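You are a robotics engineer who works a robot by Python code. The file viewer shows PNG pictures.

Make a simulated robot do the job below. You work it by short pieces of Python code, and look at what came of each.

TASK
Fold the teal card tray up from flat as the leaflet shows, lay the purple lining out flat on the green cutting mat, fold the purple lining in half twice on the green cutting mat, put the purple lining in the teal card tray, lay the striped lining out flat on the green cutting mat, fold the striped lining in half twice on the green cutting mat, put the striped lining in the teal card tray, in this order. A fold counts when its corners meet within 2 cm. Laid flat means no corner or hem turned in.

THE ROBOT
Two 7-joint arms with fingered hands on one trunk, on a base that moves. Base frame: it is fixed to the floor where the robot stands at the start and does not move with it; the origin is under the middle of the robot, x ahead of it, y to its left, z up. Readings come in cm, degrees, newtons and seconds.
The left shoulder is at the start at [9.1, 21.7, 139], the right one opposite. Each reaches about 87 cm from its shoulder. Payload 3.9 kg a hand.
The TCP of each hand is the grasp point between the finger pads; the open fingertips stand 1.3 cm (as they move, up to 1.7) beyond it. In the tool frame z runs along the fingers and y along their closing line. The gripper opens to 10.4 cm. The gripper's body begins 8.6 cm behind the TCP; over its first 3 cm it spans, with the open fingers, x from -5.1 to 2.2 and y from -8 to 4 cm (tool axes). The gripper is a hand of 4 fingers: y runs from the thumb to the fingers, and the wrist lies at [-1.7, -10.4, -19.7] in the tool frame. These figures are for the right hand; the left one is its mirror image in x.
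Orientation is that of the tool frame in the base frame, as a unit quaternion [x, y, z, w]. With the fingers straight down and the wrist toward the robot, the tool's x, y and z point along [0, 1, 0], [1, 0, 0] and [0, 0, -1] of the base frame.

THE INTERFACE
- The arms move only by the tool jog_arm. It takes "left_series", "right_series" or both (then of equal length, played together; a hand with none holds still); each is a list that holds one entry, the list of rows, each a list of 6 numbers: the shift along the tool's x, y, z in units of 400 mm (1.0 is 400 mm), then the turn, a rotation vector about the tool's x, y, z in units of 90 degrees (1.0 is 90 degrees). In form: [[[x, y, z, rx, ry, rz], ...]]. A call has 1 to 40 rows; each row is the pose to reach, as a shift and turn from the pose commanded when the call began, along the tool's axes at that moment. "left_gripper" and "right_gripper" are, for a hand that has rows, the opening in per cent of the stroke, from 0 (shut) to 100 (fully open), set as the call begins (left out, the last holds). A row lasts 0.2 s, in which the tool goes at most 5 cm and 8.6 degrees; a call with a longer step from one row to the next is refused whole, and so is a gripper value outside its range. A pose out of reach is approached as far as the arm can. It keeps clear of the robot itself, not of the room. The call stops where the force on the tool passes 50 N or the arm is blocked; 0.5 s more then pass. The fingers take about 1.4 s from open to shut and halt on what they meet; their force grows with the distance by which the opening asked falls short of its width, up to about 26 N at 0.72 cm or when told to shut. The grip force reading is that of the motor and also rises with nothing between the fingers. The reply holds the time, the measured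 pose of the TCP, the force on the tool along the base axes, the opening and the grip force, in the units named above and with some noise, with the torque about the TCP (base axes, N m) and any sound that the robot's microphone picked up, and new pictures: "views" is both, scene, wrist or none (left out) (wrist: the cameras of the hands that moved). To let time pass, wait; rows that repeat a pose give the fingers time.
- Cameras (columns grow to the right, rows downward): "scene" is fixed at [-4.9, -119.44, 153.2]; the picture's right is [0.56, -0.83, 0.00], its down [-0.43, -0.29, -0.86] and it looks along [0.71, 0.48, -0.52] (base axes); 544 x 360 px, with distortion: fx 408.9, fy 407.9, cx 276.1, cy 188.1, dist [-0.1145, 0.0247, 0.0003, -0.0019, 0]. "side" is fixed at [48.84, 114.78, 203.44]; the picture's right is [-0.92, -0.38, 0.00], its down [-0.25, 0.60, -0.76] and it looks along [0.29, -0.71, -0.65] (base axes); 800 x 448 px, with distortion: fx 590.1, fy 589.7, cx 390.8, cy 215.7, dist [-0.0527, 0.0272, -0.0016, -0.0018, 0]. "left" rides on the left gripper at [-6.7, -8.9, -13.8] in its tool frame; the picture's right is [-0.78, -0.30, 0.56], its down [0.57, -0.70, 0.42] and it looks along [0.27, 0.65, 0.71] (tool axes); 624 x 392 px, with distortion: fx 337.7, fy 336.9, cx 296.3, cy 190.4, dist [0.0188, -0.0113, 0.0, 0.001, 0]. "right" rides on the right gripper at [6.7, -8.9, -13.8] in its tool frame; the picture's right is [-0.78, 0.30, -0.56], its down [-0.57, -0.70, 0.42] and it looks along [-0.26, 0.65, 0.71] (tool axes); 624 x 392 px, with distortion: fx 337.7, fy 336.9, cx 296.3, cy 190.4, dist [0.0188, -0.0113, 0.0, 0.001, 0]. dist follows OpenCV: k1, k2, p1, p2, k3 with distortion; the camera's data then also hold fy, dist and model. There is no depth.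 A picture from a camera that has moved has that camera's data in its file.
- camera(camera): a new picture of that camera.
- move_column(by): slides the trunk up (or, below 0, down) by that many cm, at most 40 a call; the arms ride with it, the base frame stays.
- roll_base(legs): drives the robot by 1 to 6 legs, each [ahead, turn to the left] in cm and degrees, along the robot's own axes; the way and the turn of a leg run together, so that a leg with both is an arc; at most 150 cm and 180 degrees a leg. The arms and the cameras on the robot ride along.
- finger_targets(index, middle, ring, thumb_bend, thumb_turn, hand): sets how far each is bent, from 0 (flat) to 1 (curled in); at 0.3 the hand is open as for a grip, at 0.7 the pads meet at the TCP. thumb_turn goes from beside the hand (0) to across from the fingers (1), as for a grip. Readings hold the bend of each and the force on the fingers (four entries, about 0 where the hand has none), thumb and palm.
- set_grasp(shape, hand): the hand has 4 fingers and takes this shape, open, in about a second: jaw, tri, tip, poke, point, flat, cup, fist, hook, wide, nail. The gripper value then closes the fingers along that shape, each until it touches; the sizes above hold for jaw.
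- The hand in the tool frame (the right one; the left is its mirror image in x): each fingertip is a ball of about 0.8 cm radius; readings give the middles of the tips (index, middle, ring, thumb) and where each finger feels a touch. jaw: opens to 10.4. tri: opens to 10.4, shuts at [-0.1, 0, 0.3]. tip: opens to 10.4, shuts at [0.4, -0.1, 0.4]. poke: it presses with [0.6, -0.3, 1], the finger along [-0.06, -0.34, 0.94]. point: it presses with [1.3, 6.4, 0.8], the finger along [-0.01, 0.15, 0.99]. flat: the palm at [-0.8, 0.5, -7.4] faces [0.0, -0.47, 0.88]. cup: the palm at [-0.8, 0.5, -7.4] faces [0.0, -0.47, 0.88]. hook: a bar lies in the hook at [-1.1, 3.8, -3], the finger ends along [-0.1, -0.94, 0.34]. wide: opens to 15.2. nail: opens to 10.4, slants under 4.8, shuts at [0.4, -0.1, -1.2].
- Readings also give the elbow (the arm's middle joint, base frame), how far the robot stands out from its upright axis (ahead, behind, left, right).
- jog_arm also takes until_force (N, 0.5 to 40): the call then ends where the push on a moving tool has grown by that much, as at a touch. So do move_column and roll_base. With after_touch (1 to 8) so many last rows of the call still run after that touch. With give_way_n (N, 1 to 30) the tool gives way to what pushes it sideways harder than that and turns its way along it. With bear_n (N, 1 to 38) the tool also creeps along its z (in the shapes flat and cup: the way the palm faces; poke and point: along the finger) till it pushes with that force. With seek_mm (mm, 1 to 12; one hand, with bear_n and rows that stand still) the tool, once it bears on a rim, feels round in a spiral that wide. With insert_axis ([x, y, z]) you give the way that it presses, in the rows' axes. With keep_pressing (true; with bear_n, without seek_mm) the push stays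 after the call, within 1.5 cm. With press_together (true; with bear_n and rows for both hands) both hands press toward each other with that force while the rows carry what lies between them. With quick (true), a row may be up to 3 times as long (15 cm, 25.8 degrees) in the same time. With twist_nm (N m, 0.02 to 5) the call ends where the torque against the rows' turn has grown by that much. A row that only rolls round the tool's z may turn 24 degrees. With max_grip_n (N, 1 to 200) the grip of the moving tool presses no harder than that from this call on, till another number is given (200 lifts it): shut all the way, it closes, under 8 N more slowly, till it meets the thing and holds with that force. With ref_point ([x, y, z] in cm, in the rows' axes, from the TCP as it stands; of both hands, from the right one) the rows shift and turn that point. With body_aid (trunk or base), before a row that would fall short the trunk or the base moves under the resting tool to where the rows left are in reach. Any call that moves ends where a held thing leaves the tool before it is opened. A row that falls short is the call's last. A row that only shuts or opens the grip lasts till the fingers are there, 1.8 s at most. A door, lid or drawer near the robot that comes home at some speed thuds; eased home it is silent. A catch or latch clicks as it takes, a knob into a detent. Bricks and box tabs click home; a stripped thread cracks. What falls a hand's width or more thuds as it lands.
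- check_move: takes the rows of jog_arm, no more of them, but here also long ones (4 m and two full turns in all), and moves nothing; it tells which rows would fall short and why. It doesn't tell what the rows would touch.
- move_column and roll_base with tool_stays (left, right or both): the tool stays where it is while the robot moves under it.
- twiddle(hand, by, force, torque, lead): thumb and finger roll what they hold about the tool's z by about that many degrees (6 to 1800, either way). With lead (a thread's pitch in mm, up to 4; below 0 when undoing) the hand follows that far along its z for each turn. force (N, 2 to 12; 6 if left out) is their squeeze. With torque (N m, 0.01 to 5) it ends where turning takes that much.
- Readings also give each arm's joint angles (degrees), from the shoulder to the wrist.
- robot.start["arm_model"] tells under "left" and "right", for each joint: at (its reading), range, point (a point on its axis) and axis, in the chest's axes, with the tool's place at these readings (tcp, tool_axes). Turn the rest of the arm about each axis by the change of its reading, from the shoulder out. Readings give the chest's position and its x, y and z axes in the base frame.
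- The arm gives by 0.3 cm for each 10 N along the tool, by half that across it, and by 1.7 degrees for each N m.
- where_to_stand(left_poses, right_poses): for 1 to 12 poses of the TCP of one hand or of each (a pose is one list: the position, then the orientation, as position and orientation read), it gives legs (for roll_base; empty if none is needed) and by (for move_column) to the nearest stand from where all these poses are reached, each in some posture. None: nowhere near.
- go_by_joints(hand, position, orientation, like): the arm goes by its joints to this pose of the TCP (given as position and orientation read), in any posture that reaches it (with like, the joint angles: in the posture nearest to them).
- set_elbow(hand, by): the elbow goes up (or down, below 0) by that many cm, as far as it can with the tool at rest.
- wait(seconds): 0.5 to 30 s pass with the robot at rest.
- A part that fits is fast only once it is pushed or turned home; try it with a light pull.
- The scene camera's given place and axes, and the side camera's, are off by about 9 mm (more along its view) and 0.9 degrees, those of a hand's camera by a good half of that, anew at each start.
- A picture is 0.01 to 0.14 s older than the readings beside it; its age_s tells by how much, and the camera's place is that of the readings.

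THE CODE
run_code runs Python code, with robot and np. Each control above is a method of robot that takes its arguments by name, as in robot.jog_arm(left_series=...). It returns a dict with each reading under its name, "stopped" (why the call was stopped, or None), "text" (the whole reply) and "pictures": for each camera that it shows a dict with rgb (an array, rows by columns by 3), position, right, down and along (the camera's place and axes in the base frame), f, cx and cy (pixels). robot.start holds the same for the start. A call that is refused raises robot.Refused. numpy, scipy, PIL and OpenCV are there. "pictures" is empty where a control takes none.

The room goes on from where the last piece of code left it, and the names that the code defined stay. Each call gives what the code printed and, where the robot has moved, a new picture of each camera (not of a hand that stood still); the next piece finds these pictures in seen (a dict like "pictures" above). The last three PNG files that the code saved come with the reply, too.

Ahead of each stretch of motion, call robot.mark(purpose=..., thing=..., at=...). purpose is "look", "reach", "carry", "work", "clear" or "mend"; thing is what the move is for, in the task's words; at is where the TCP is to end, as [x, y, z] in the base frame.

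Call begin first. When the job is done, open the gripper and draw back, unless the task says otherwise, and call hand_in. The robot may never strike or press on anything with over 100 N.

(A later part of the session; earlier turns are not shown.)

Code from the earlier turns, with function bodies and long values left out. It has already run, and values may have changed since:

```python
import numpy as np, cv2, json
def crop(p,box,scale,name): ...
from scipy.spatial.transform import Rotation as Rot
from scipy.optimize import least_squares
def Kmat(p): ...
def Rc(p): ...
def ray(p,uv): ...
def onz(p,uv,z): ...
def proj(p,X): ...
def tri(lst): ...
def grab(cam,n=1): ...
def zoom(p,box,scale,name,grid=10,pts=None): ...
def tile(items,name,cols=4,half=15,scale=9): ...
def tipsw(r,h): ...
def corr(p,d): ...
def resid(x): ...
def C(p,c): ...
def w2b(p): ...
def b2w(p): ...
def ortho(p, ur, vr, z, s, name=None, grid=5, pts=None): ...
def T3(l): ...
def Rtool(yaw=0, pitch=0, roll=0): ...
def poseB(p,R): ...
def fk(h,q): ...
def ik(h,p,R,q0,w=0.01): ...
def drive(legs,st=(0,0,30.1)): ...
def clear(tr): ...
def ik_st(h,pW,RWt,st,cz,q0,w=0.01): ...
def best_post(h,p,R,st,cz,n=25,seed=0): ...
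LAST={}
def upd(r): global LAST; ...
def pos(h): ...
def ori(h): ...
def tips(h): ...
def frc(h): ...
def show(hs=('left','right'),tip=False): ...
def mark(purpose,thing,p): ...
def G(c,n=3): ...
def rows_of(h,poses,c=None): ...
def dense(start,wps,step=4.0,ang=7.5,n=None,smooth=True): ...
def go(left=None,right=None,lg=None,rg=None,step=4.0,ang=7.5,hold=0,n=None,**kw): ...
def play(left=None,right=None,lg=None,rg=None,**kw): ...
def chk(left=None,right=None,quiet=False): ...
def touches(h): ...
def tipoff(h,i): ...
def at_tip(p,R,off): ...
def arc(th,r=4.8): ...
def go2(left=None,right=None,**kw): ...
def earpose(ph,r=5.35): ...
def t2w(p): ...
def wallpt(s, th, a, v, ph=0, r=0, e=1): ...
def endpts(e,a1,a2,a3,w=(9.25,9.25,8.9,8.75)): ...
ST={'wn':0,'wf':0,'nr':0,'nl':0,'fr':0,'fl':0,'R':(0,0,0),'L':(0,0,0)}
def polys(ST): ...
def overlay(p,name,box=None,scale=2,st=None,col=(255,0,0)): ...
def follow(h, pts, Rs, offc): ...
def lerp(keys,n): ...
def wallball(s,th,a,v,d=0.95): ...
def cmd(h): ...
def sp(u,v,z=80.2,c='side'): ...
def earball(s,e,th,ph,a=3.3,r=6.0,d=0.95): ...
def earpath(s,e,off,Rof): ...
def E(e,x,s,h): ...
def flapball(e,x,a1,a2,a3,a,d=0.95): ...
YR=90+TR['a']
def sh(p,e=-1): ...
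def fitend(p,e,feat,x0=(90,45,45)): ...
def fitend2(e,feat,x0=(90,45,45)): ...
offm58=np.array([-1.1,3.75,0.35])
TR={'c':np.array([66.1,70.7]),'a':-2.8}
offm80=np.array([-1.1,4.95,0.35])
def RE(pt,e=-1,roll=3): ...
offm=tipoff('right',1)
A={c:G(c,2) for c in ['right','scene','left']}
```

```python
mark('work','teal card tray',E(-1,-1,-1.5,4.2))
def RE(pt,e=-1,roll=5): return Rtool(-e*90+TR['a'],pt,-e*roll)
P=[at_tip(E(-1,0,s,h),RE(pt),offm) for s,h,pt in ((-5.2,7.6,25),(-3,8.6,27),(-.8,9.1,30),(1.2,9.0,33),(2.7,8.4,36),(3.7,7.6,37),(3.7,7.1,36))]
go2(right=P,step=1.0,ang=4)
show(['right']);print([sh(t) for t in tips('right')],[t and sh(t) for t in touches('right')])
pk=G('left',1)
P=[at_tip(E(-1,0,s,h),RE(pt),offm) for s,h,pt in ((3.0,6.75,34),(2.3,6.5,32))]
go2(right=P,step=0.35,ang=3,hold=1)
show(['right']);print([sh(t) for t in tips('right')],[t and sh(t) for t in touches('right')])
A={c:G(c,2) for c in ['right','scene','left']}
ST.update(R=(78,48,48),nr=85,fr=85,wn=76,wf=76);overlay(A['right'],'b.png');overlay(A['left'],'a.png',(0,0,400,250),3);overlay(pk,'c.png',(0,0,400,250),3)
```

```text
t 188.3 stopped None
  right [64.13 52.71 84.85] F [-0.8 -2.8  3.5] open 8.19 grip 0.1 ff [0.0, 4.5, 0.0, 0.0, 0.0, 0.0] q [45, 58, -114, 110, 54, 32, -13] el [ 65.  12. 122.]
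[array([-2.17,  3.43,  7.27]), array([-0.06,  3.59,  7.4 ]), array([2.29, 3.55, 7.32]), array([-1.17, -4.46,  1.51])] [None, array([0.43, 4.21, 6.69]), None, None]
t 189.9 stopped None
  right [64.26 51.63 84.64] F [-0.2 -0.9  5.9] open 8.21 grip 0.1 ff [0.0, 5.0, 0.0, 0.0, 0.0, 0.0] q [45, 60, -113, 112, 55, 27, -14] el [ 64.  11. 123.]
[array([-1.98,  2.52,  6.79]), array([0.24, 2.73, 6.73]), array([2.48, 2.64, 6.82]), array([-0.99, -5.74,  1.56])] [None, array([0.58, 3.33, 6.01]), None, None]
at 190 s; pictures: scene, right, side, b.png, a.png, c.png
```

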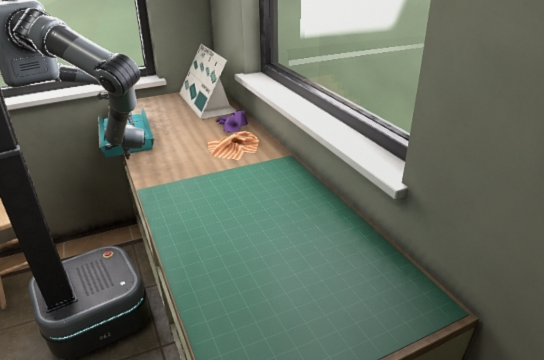

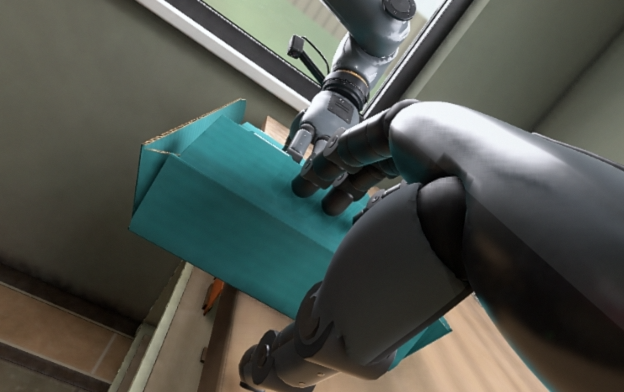

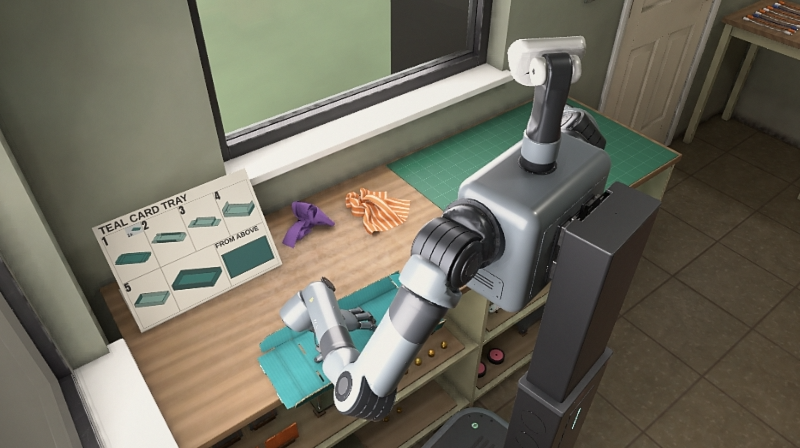

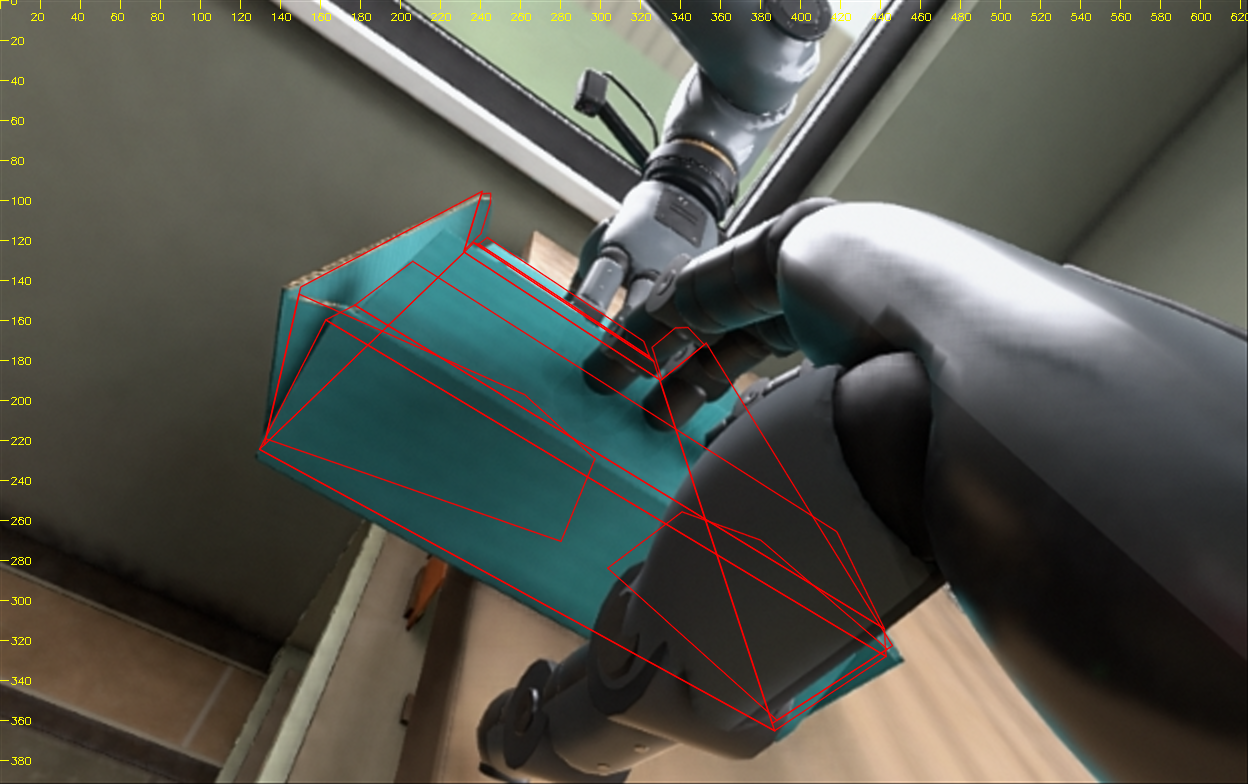

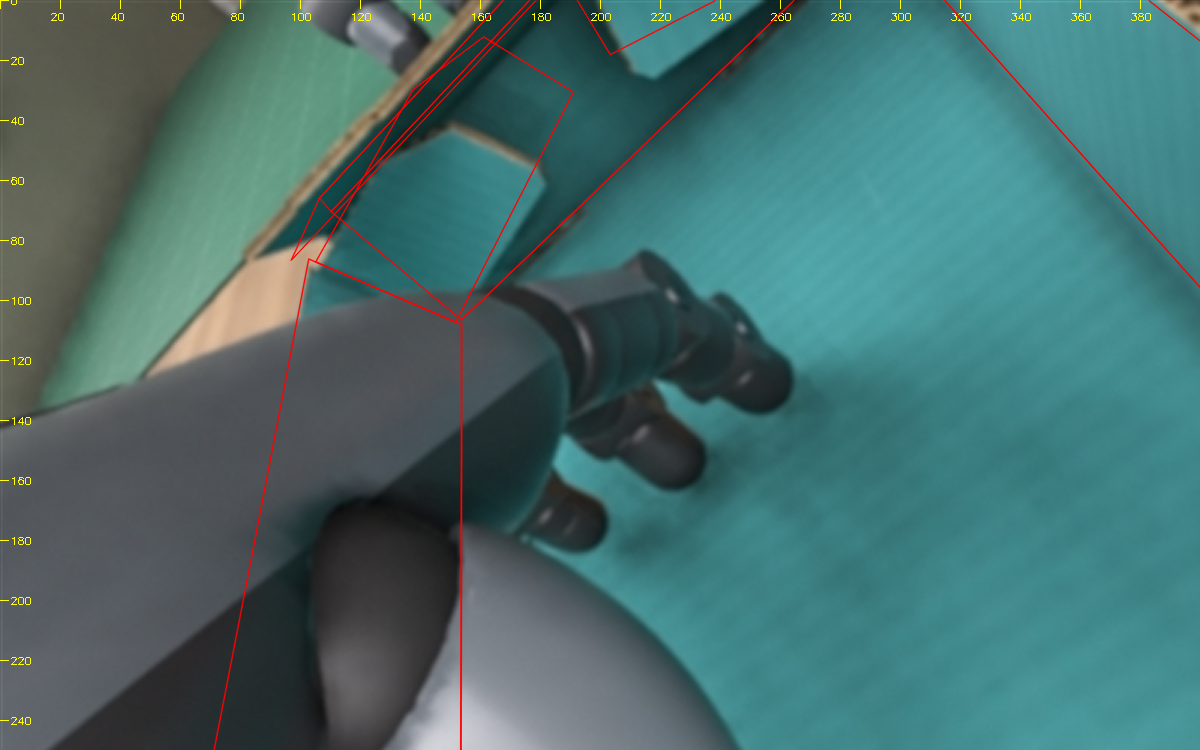

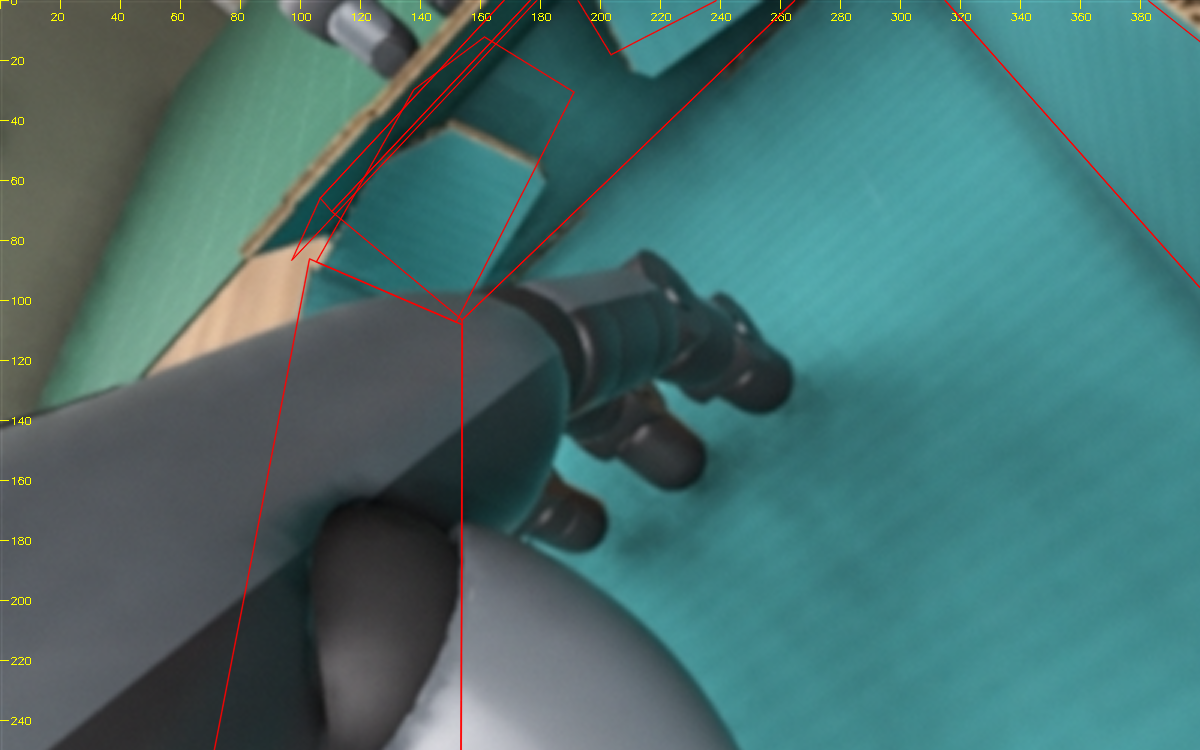

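```python
mark('mend','teal card tray',E(-1,-1,-1.5,3.5))
print(LAST['right_bend'])
upd(robot.finger_targets(index=0.28,middle=0.28,ring=0.28,thumb_bend=0.6,hand='right'))
show(['right']);print(LAST['right_bend'],LAST['right_fingertips']);print([sh(t) for t in tips('right')],touches('right') and [t and sh(t) for t in touches('right')])
offm=tipoff('right',1);s0=sh(tips('right')[1])
P=[at_tip(E(-1,0,s,h),RE(pt),offm) for s,h,pt in ((min(s0[1],3.9),7.05,38),(3.2,6.75,38),(2.4,6.45,37))]
go2(right=P,step=0.3,ang=2.5,hold=1)
show(['right']);print([sh(t) for t in tips('right')],[t and sh(t) for t in touches('right')])
A={c:G(c,2) for c in ['right','scene','left']}
ST.update(R=(78,48,48),nr=85,fr=85,wn=76,wf=76);overlay(A['right'],'b.png');overlay(A['left'],'a.png',(0,0,400,250),3)
```

```text
[0.38, 0.38, 0.38, 0.39, 0.98]
t 191.2 stopped None
  right [64.25 51.32 84.5 ] F [ 0.6 -1.   5.5] open 6.91 grip 2.1 ff [0.0, 3.9, 0.1, 0.0, 0.0, 0.0] q [45, 60, -113, 112, 55, 27, -14] el [ 64.  11. 123.]
[0.28, 0.29, 0.27, 0.6, 0.99] [[1.27, 6.16, 0.21], [-1.15, 6.18, 0.28], [-3.58, 6.37, -0.12], [0.36, -2.21, 0.3]]
[array([-2.18,  3.22,  7.55]), array([0.22, 3.38, 7.33]), array([2.68, 3.44, 7.59]), array([-1.29, -3.77,  2.94])] [None, array([0.57, 4.21, 6.76]), None, None]
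t 193.6 stopped None
  right [63.97 50.71 83.35] F [-0.1 -2.2  5. ] open 6.79 grip 2.2 ff [0.0, 5.2, 0.0, 0.0, 0.1, 0.1] q [44, 57, -117, 105, 51, 38, -11] el [ 64.  12. 122.]
[array([-2.34,  2.1 ,  6.79]), array([-0.13,  2.42,  6.63]), array([2.28, 2.46, 6.96]), array([-1.53, -4.25,  1.62])] [None, array([0.36, 3.33, 6.14]), None, None]
at 194 s; pictures: scene, right, side, b.png, a.png
```

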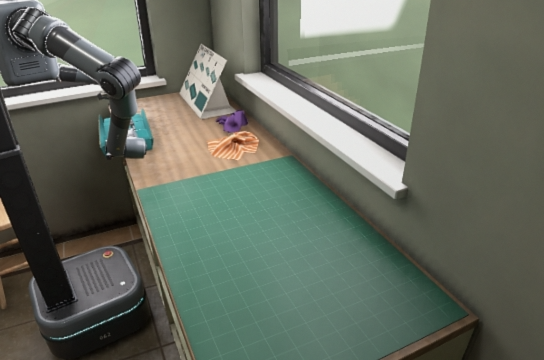

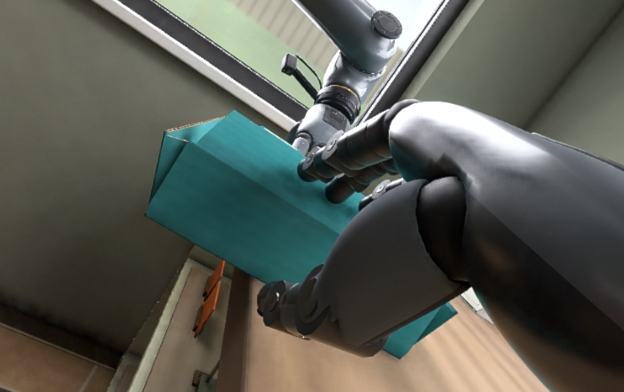

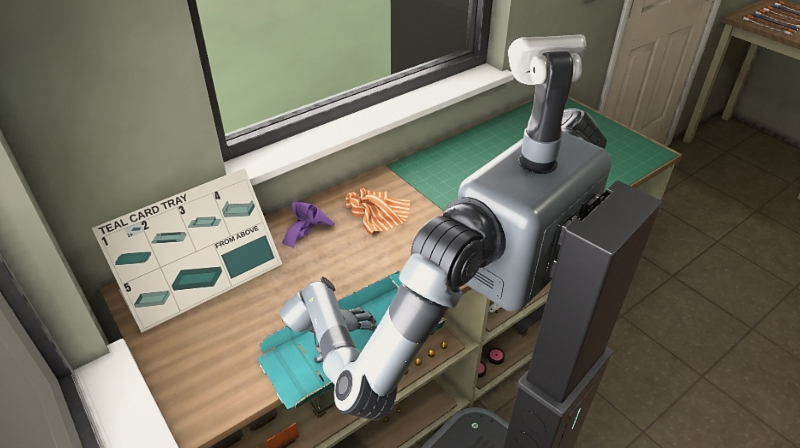

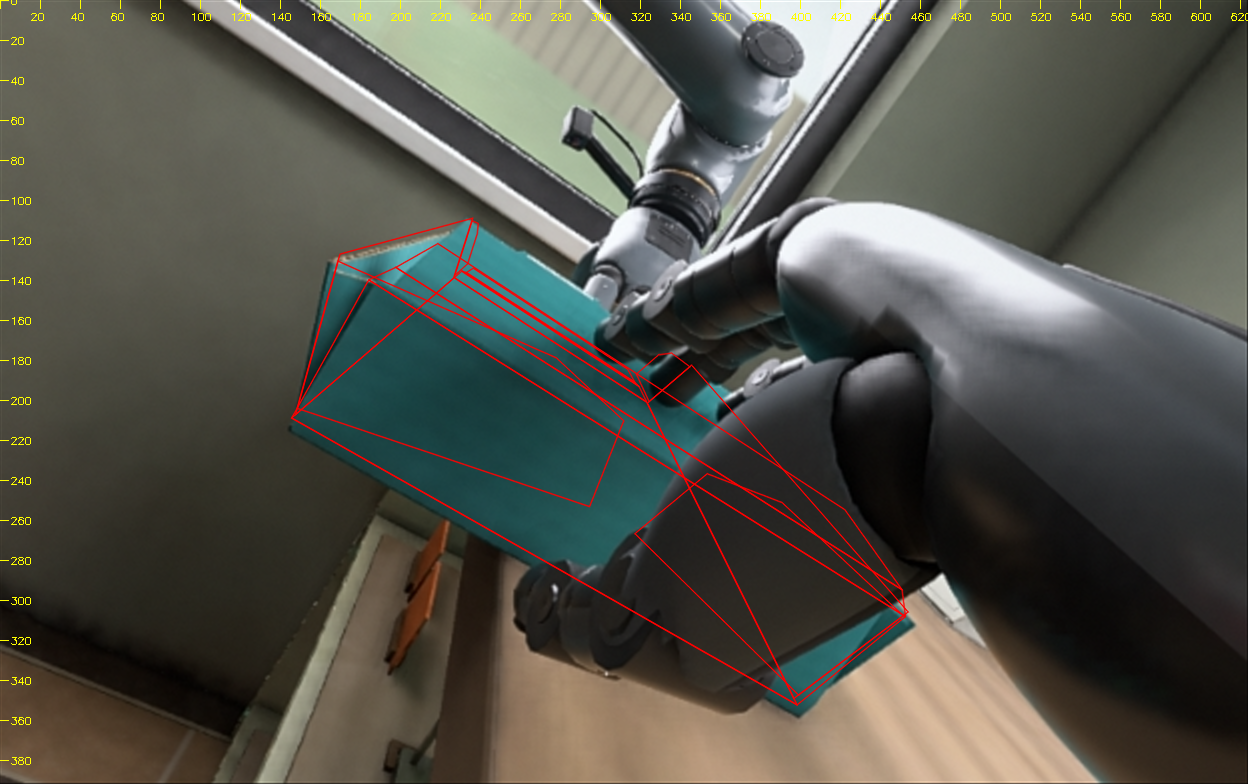

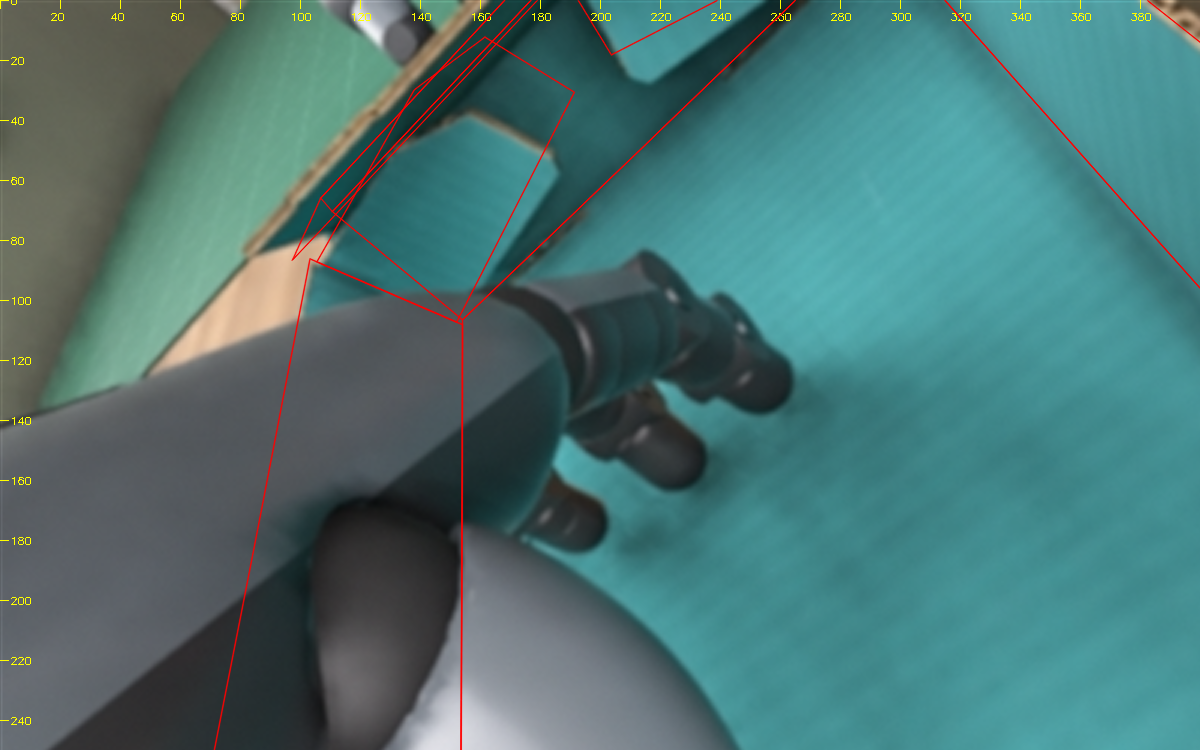

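```python
import inspect
ps={c:G(c,3) for c in ('side','right','left','scene')}
zoom(ps['right'],(0,0,624,392),2,'a.png',40)
zoom(ps['left'],(0,0,624,392),2,'b.png',40)
c=proj(ps['side'],w2b(E(-1,0,8,0)))[0];print(c)
zoom(ps['side'],(int(c[0]-90),int(c[1]-70),int(c[0]+90),int(c[1]+70)),6,'c.png',10)
show(tip=True);print(LAST['text'])
```

```text
[397.14136256 315.73729736]
t 193.6 stopped None
  left [66.24 77.35 79.63] F [-0.6  2.3 15.4] open 15.18 grip 0.0 ff [0.0, 9.3, 0.1, 0.1, 6.2, 0.0] q [-2, 43, -28, 101, 75, -70, -83] el [ 36.  92. 112.]
   tips [[64.62, 69.16, 81.25], [67.21, 69.03, 81.06], [69.77, 68.93, 81.63], [66.41, 85.86, 80.96]]
  right [63.97 50.71 83.35] F [-0.1 -2.2  5. ] open 6.79 grip 2.2 ff [0.0, 5.2, 0.0, 0.0, 0.1, 0.1] q [44, 57, -117, 105, 51, 38, -11] el [ 64.  12. 122.]
   tips [[63.02, 55.54, 86.94], [65.24, 55.74, 86.78], [67.65, 55.67, 87.11], [63.51, 49.15, 81.77]]
time_s: 193.6
left_position: [96.1, 33.7, 79.63]
left_orientation: [0.963, -0.269, 0.002, 0.009]
left_contact_force: [0.6, 2.3, 15.4]
left_still pressing with: 15
left_wrist_torque: [-0.33, 0.09, 0.04]
left_opening: 15.18
left_grip_force: 0.0
left_shape: wide
left_bend: [0.13, 0.16, 0.13, 0.0, 0.96]
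left_finger forces: [0.0, 9.3, 0.1, 0.1, 6.2, 0.0]
left_fingertips: [[-1.45, 8.25, -1.5], [1.14, 8.32, -1.29], [3.71, 8.38, -1.83], [0.02, -8.49, -1.47]]
left_touch: [-, [0.92, 8.89, -0.61], -, [0.01, -8.28, -0.73]]
left_joint angles: [-1.9, 42.6, -27.8, 101.4, 74.9, -70.2, -83.3]
left_elbow: [77.04, 61.87, 111.84]
right_position: [80.77, 11.79, 83.35]
right_orientation: [0.253, 0.91, 0.324, 0.055]
right_contact_force: [-1.2, -1.8, 5.0]
right_wrist_torque: [0.27, -0.28, -0.04]
right_opening: 6.79
right_grip_force: 2.2
right_shape: fingers
right_bend: [0.29, 0.29, 0.28, 0.59, 0.99]
right_finger forces: [0.0, 5.2, 0.0, 0.0, 0.1, 0.1]
right_fingertips: [[1.15, 5.98, 0.22], [-1.08, 6.12, 0.36], [-3.46, 6.35, -0.08], [0.36, -2.21, 0.3]]
right_touch: [-, [-1.64, 6.53, 1.26], -, -]
right_joint angles: [44.2, 57.0, -117.4, 104.8, 50.6, 38.3, -11.1]
right_elbow: [61.62, -22.07, 122.31]
right joints allow a turn about the tool's z of: [100.0, -170.0]
trunk travel left (down, up): [-79.2, 14.8]
robot x, y, heading: [53.94, 26.98, -20.4]
stands out: [44.7, 23.5, 48.8, 51.3]
chest position: [54.23, 26.8, 134.0]
chest axes: [[0.9353, -0.3539, 0.0016], [0.3539, 0.9353, 0.0008], [-0.0018, -0.0002, 1.0]]
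at 194 s; pictures: a.png, b.png, c.png
```

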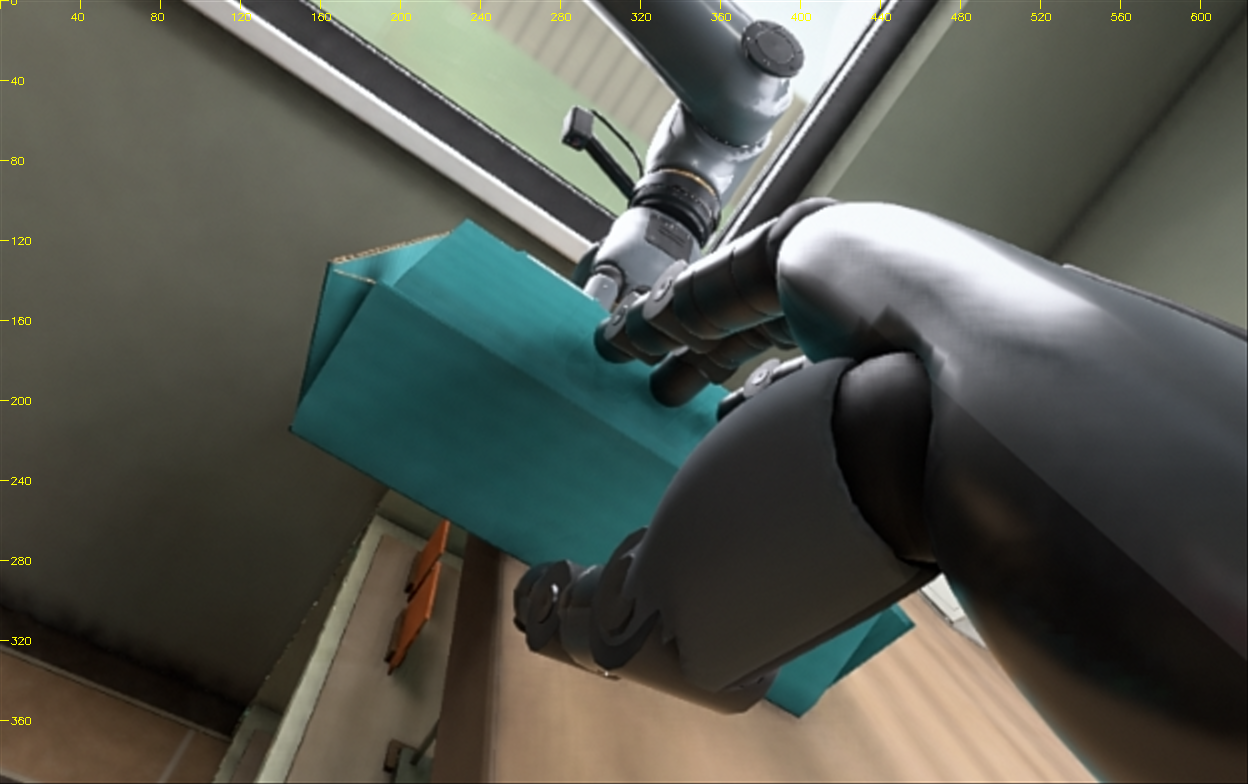

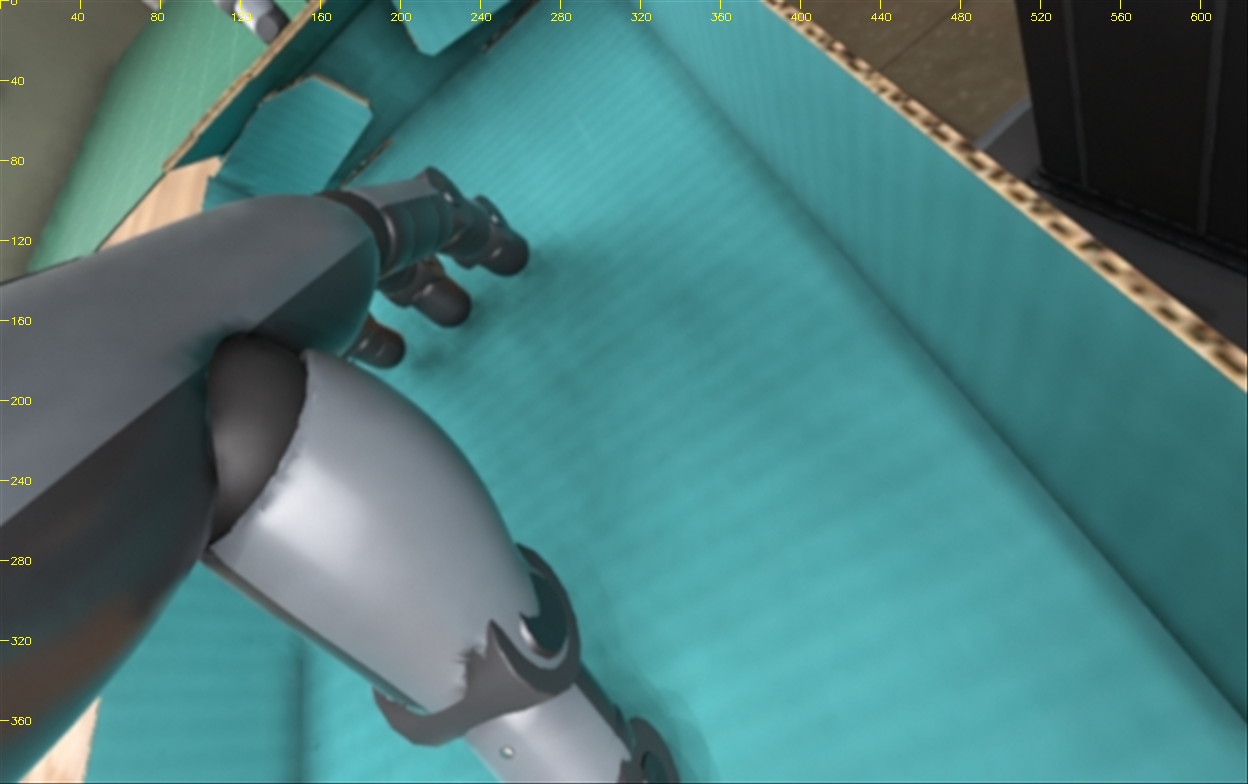

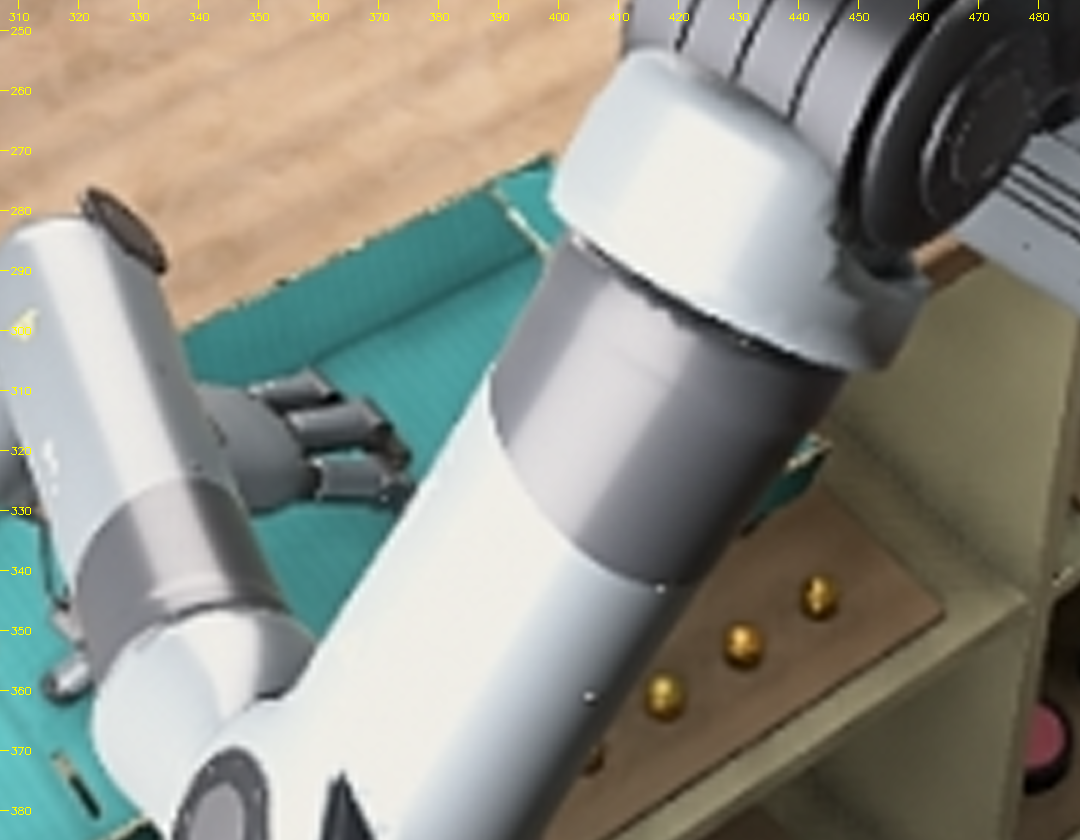

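```python
p=ps['right']
zoom(p,(130,90,290,230),7,'a.png',10)
zoom(p,(350,270,480,370),7,'b.png',10)
zoom(ps['left'],(60,0,300,130),5,'c.png',10)
print(sh(b2w(p['position'])))
```

```text
[ -6.65 -18.54   8.98]
at 194 s; pictures: a.png, b.png, c.png
```

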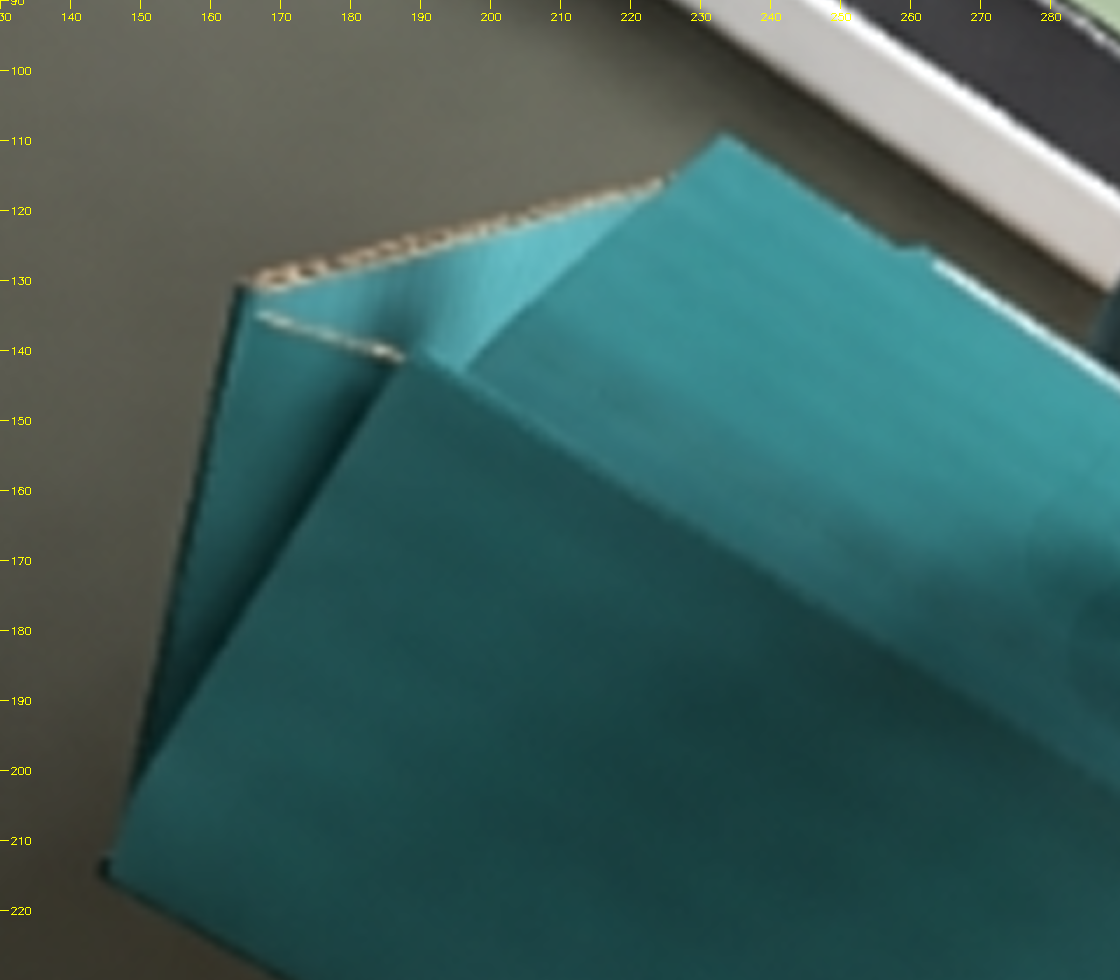

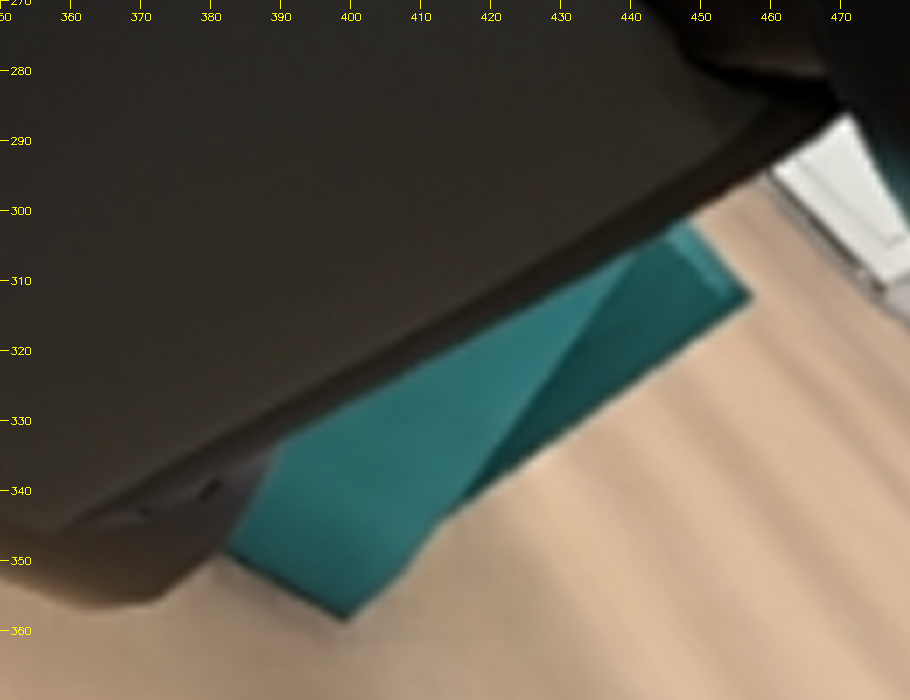

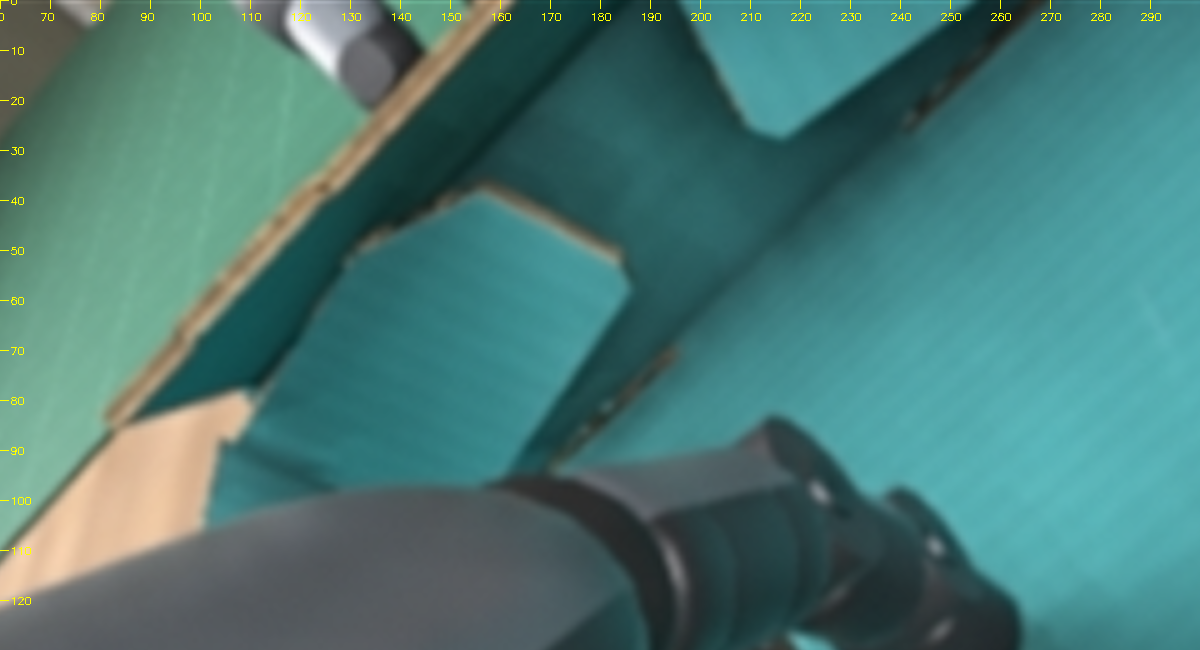

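```python
def onx(p,uv,x,e=-1):
    o=b2w(p['position']);d=b2w(ray(p,uv)).ravel()
    a=sh(o,e).astype(float);b=sh(o+100*d,e).astype(float)
    t=(x-a[0])/(b[0]-a[0]);return np.round(a+t*(b-a),2)
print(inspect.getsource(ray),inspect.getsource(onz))
pr,pl=ps['right'],ps['left']
print('near bottom',sh(b2w(onz(pr,(145,215.5),80.0)).ravel()),'far bottom',sh(b2w(onz(pr,(399.5,358.5),80.0)).ravel()))
print('inner far edge from left',onx(pl,(82,84),8.75),'rim far from left',onx(pl,(110,78),8.9))
print('near outer top',onx(pr,(188,141),-9.25),'near inner edge',onx(pr,(233.5,109),-8.75))
print(fitend2(-1,[(pr,(1,0),np.array([188,141.])),(pr,(3,0),np.array([233.5,109])),(pl,(3,1),np.array([82,84.])),(pl,(2,1),np.array([110,78.]))]))
print(sh(tips('right')[1]),[None if t is None else sh(t) for t in touches('right')])
```

```text
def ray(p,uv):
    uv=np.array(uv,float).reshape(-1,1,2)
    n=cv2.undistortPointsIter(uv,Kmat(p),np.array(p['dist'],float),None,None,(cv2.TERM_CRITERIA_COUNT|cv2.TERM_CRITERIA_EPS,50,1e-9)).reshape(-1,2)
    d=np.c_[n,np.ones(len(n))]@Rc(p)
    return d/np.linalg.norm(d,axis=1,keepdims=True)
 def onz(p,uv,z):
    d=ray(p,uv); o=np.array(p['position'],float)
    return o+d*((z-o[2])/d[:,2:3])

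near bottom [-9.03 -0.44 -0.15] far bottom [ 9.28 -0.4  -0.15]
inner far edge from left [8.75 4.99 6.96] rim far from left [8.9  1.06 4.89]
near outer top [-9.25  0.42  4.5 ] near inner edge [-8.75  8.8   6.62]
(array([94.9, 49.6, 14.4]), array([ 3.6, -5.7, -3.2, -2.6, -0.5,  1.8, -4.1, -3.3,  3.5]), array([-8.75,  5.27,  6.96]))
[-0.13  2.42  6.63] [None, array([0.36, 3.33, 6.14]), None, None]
at 194 s; pictures: none, as the robot has not moved
```

```python
def rep(h='right',e=-1):
    t=tips(h);tc=touches(h)
    f=frc(h);fe=Rot.from_euler('z',-TR['a'],degrees=True).apply(f);fe[1]*=-e
    print('t',LAST['time_s'],LAST['stopped'],'F(x,s,h)',np.round(fe,1),'ff',LAST[h+'_finger forces'],'bend',LAST[h+'_bend'])
    for i,nm in enumerate(('idx','mid','rng','thb')):
        print('  ',nm,sh(t[i],e),None if (tc is None or tc[i] is None) else np.round(sh(tc[i],e)-sh(t[i],e),2))
mark('work','teal card tray',E(-1,0,-3,3))
upd(robot.finger_targets(thumb_bend=0.72,hand='right'));rep()
offm=tipoff('right',1);print(offm)
P=[at_tip(E(-1,-0.1,2.4,6.5),RE(48),offm),at_tip(E(-1,-0.1,1.3,6.4),RE(48),offm)]
go2(right=P,step=0.35,ang=4,hold=1);rep()
pr,pl=G('right',2),G('left',2)
zoom(pr,(100,40,500,392),3,'a.png',20);zoom(pl,(60,0,300,130),5,'b.png',10)
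```

```text
t 194.9 None F(x,s,h) [ 0.1 -2.6  4.8] ff [0.1, 5.4, 0.1, 0.1, 0.0, 0.0] bend [0.29, 0.28, 0.28, 0.73, 0.99]
   idx [-2.57  1.98  6.79] None
   mid [-0.35  2.47  6.58] [ 0.37  0.83 -0.46]
   rng [2.05 2.34 6.95] None
   thb [-2.07 -3.22  2.64] None
[-1.1   6.23  0.5 ]
t 196.8 None F(x,s,h) [ 0.1 -1.2  4. ] ff [0.1, 3.3, 0.0, 0.0, 0.0, 0.1] bend [0.29, 0.28, 0.28, 0.73, 0.99]
   idx [-2.04  0.61  6.59] None
   mid [0.19 1.09 6.72] [ 0.42  0.8  -0.32]
   rng [2.57 0.94 6.78] None
   thb [-1.58 -3.78  1.6 ] None
at 197 s; pictures: scene, right, side, a.png, b.png
```

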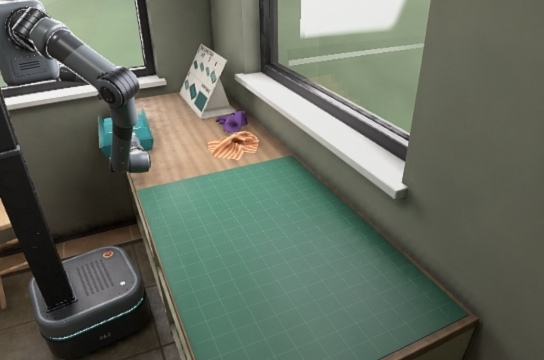

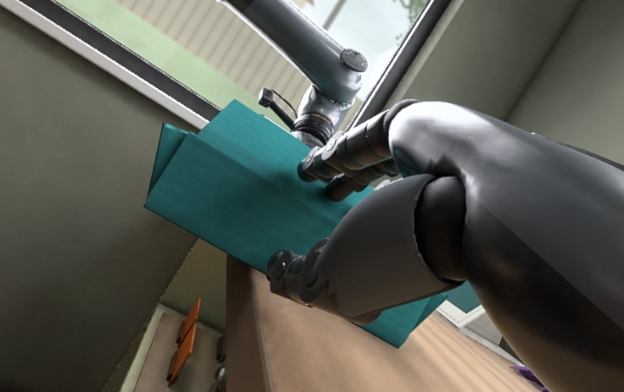

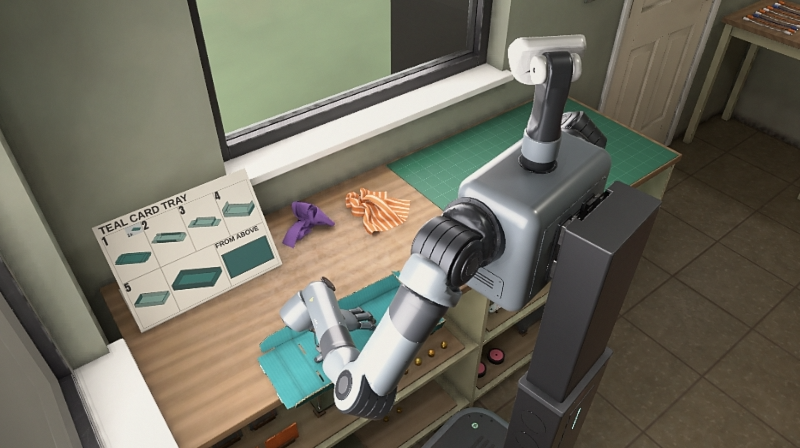

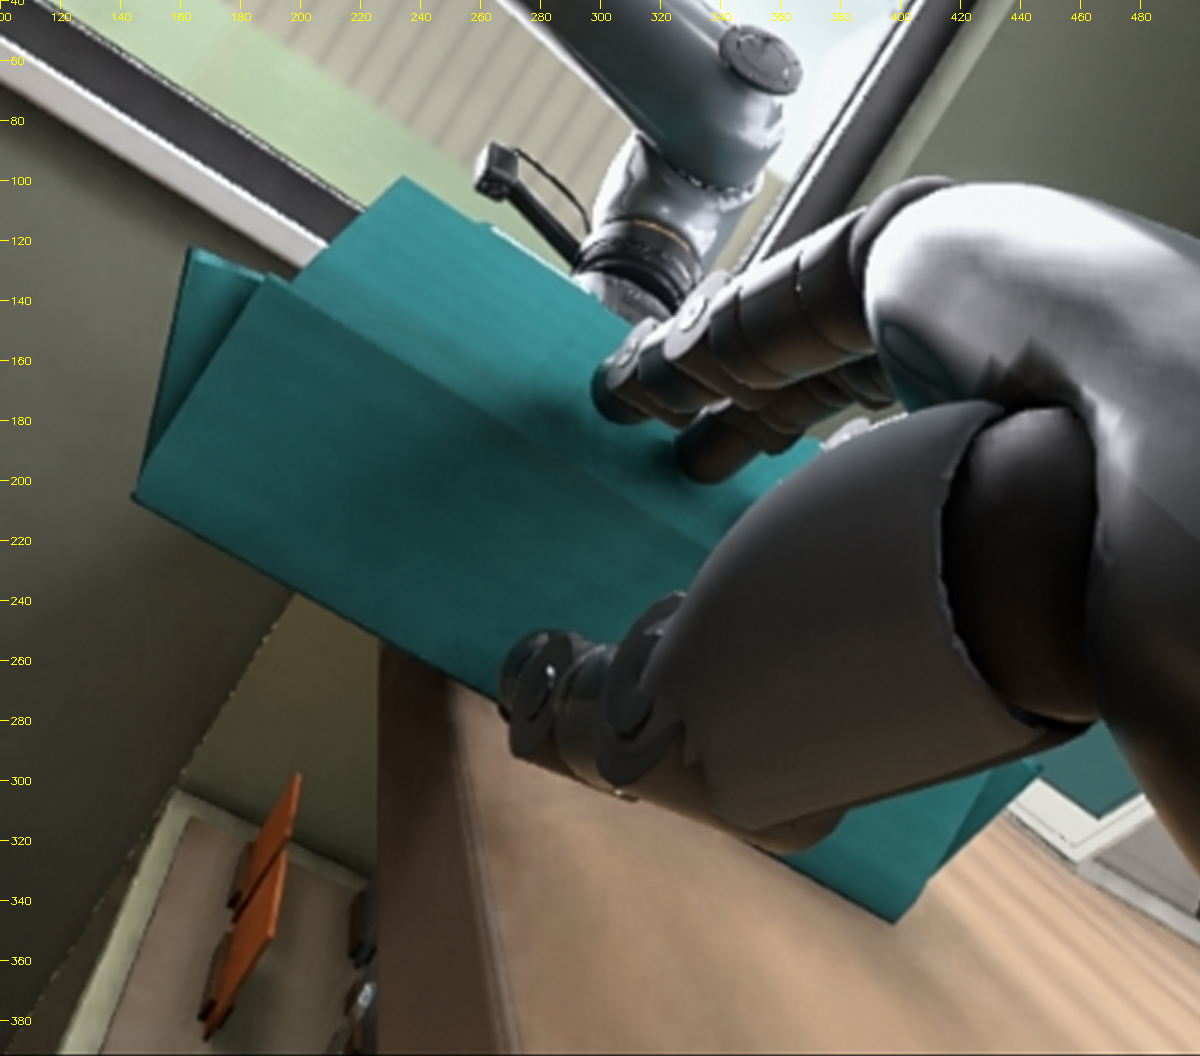

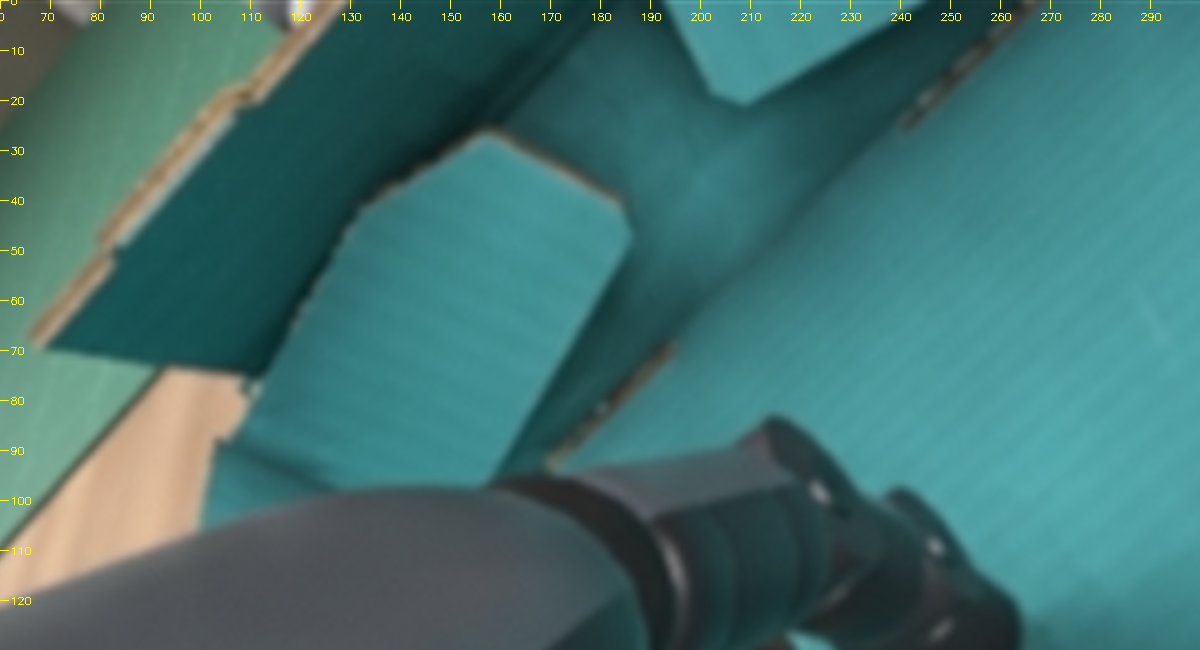

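```python
pl0=ps['left'];pl1=pl
f0={'c1':(130,52),'c2':(157,37),'c3':(184,51),'c4':(186,58),'n3':(209,25),'n4':(216,28)}
f1={'c1':(132,42),'c2':(157,26),'c3':(184,40),'c4':(186,47),'n3':(202,18),'n4':(209,21)}
def earfit(x):
    th0,ph0,th1,ph1,tn0,pn0,tn1,pn1,r1,a2,a3,r4=x;r=[]
    for p,f,th,ph,tn,pn in ((pl0,f0,th0,ph0,tn0,pn0),(pl1,f1,th1,ph1,tn1,pn1)):
        for k,(a,rr) in {'c1':(4.6,r1),'c2':(a2,8.8),'c3':(a3,8.8),'c4':(0.2,r4)}.items():
            r+=list(proj(p,w2b(t2w(wallpt(1,th,a,-17.1,ph,rr,-1))))[0]-f[k])
        for k,(a,rr) in {'n3':(a3,8.8),'n4':(0.2,r4)}.items():
            r+=list(proj(p,w2b(t2w(wallpt(-1,tn,a,-17.1,pn,rr,-1))))[0]-f[k])
    return np.array(r)
s=least_squares(earfit,[73,105,73,100,73,105,73,100,6.5,3,.7,8.3]);print(np.round(s.x,1),np.round(s.fun,1))
x=s.x
for nm,sg,th,ph in (('far',1,x[2],x[3]),('near',-1,x[6],x[7])):
    print(nm,[sh(t2w(wallpt(sg,th,a,-17.1,ph,rr,-1))).tolist() for a,rr in ((4.6,x[8]),(x[9],8.8),(x[10],8.8),(.2,x[11]),(.2,6))])
print('slots',[sh(b2w(onz(pl1,uv,80.3)).ravel()).tolist() for uv in ((170,93),(194,69),(241,25))])
print('edge',onx(pl1,(67,69),8.75),'rim',onx(pl1,(108,76),8.9))
zoom(pl1,(0,0,624,392),2,'a.png',40)
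print(sh(b2w(pl1['position'])),[sh(t) for t in tips('left')])
```

```text
[ 75.2 111.9  75.1 102.5  75.  109.3  73.3 100.8   6.    3.1   0.8   8.3] [-3.9 -3.3 -0.2 -0.1  0.3  1.   2.6  1.2 -0.8 -0.3  0.8  0.3 -5.  -1.4
  0.8 -1.   0.7  0.3  2.8  1.2 -0.9 -0.5  0.8  0.6]
far [[4.76, 1.6, 5.95], [1.75, 2.2, 5.24], [1.16, 2.2, 3.0], [1.46, 2.1, 2.28], [3.64, 1.6, 1.7]]
near [[-4.91, 1.43, 6.1], [-1.87, 1.95, 5.49], [-1.2, 1.95, 3.26], [-1.48, 1.86, 2.53], [-3.66, 1.42, 1.88]]
slots [[6.52, 0.88, 0.15], [3.05, 0.69, 0.15], [-3.14, 0.88, 0.15]]
edge [8.75 4.22 8.14] rim [8.9  0.88 5.01]
[-7.42 33.05 12.66] [array([-1.4 , 15.77,  1.04]), array([ 1.11, 15.71,  1.05]), array([ 3.75, 15.79,  1.42]), array([-0.39, 32.54,  0.83])]
at 197 s; pictures: a.png
```

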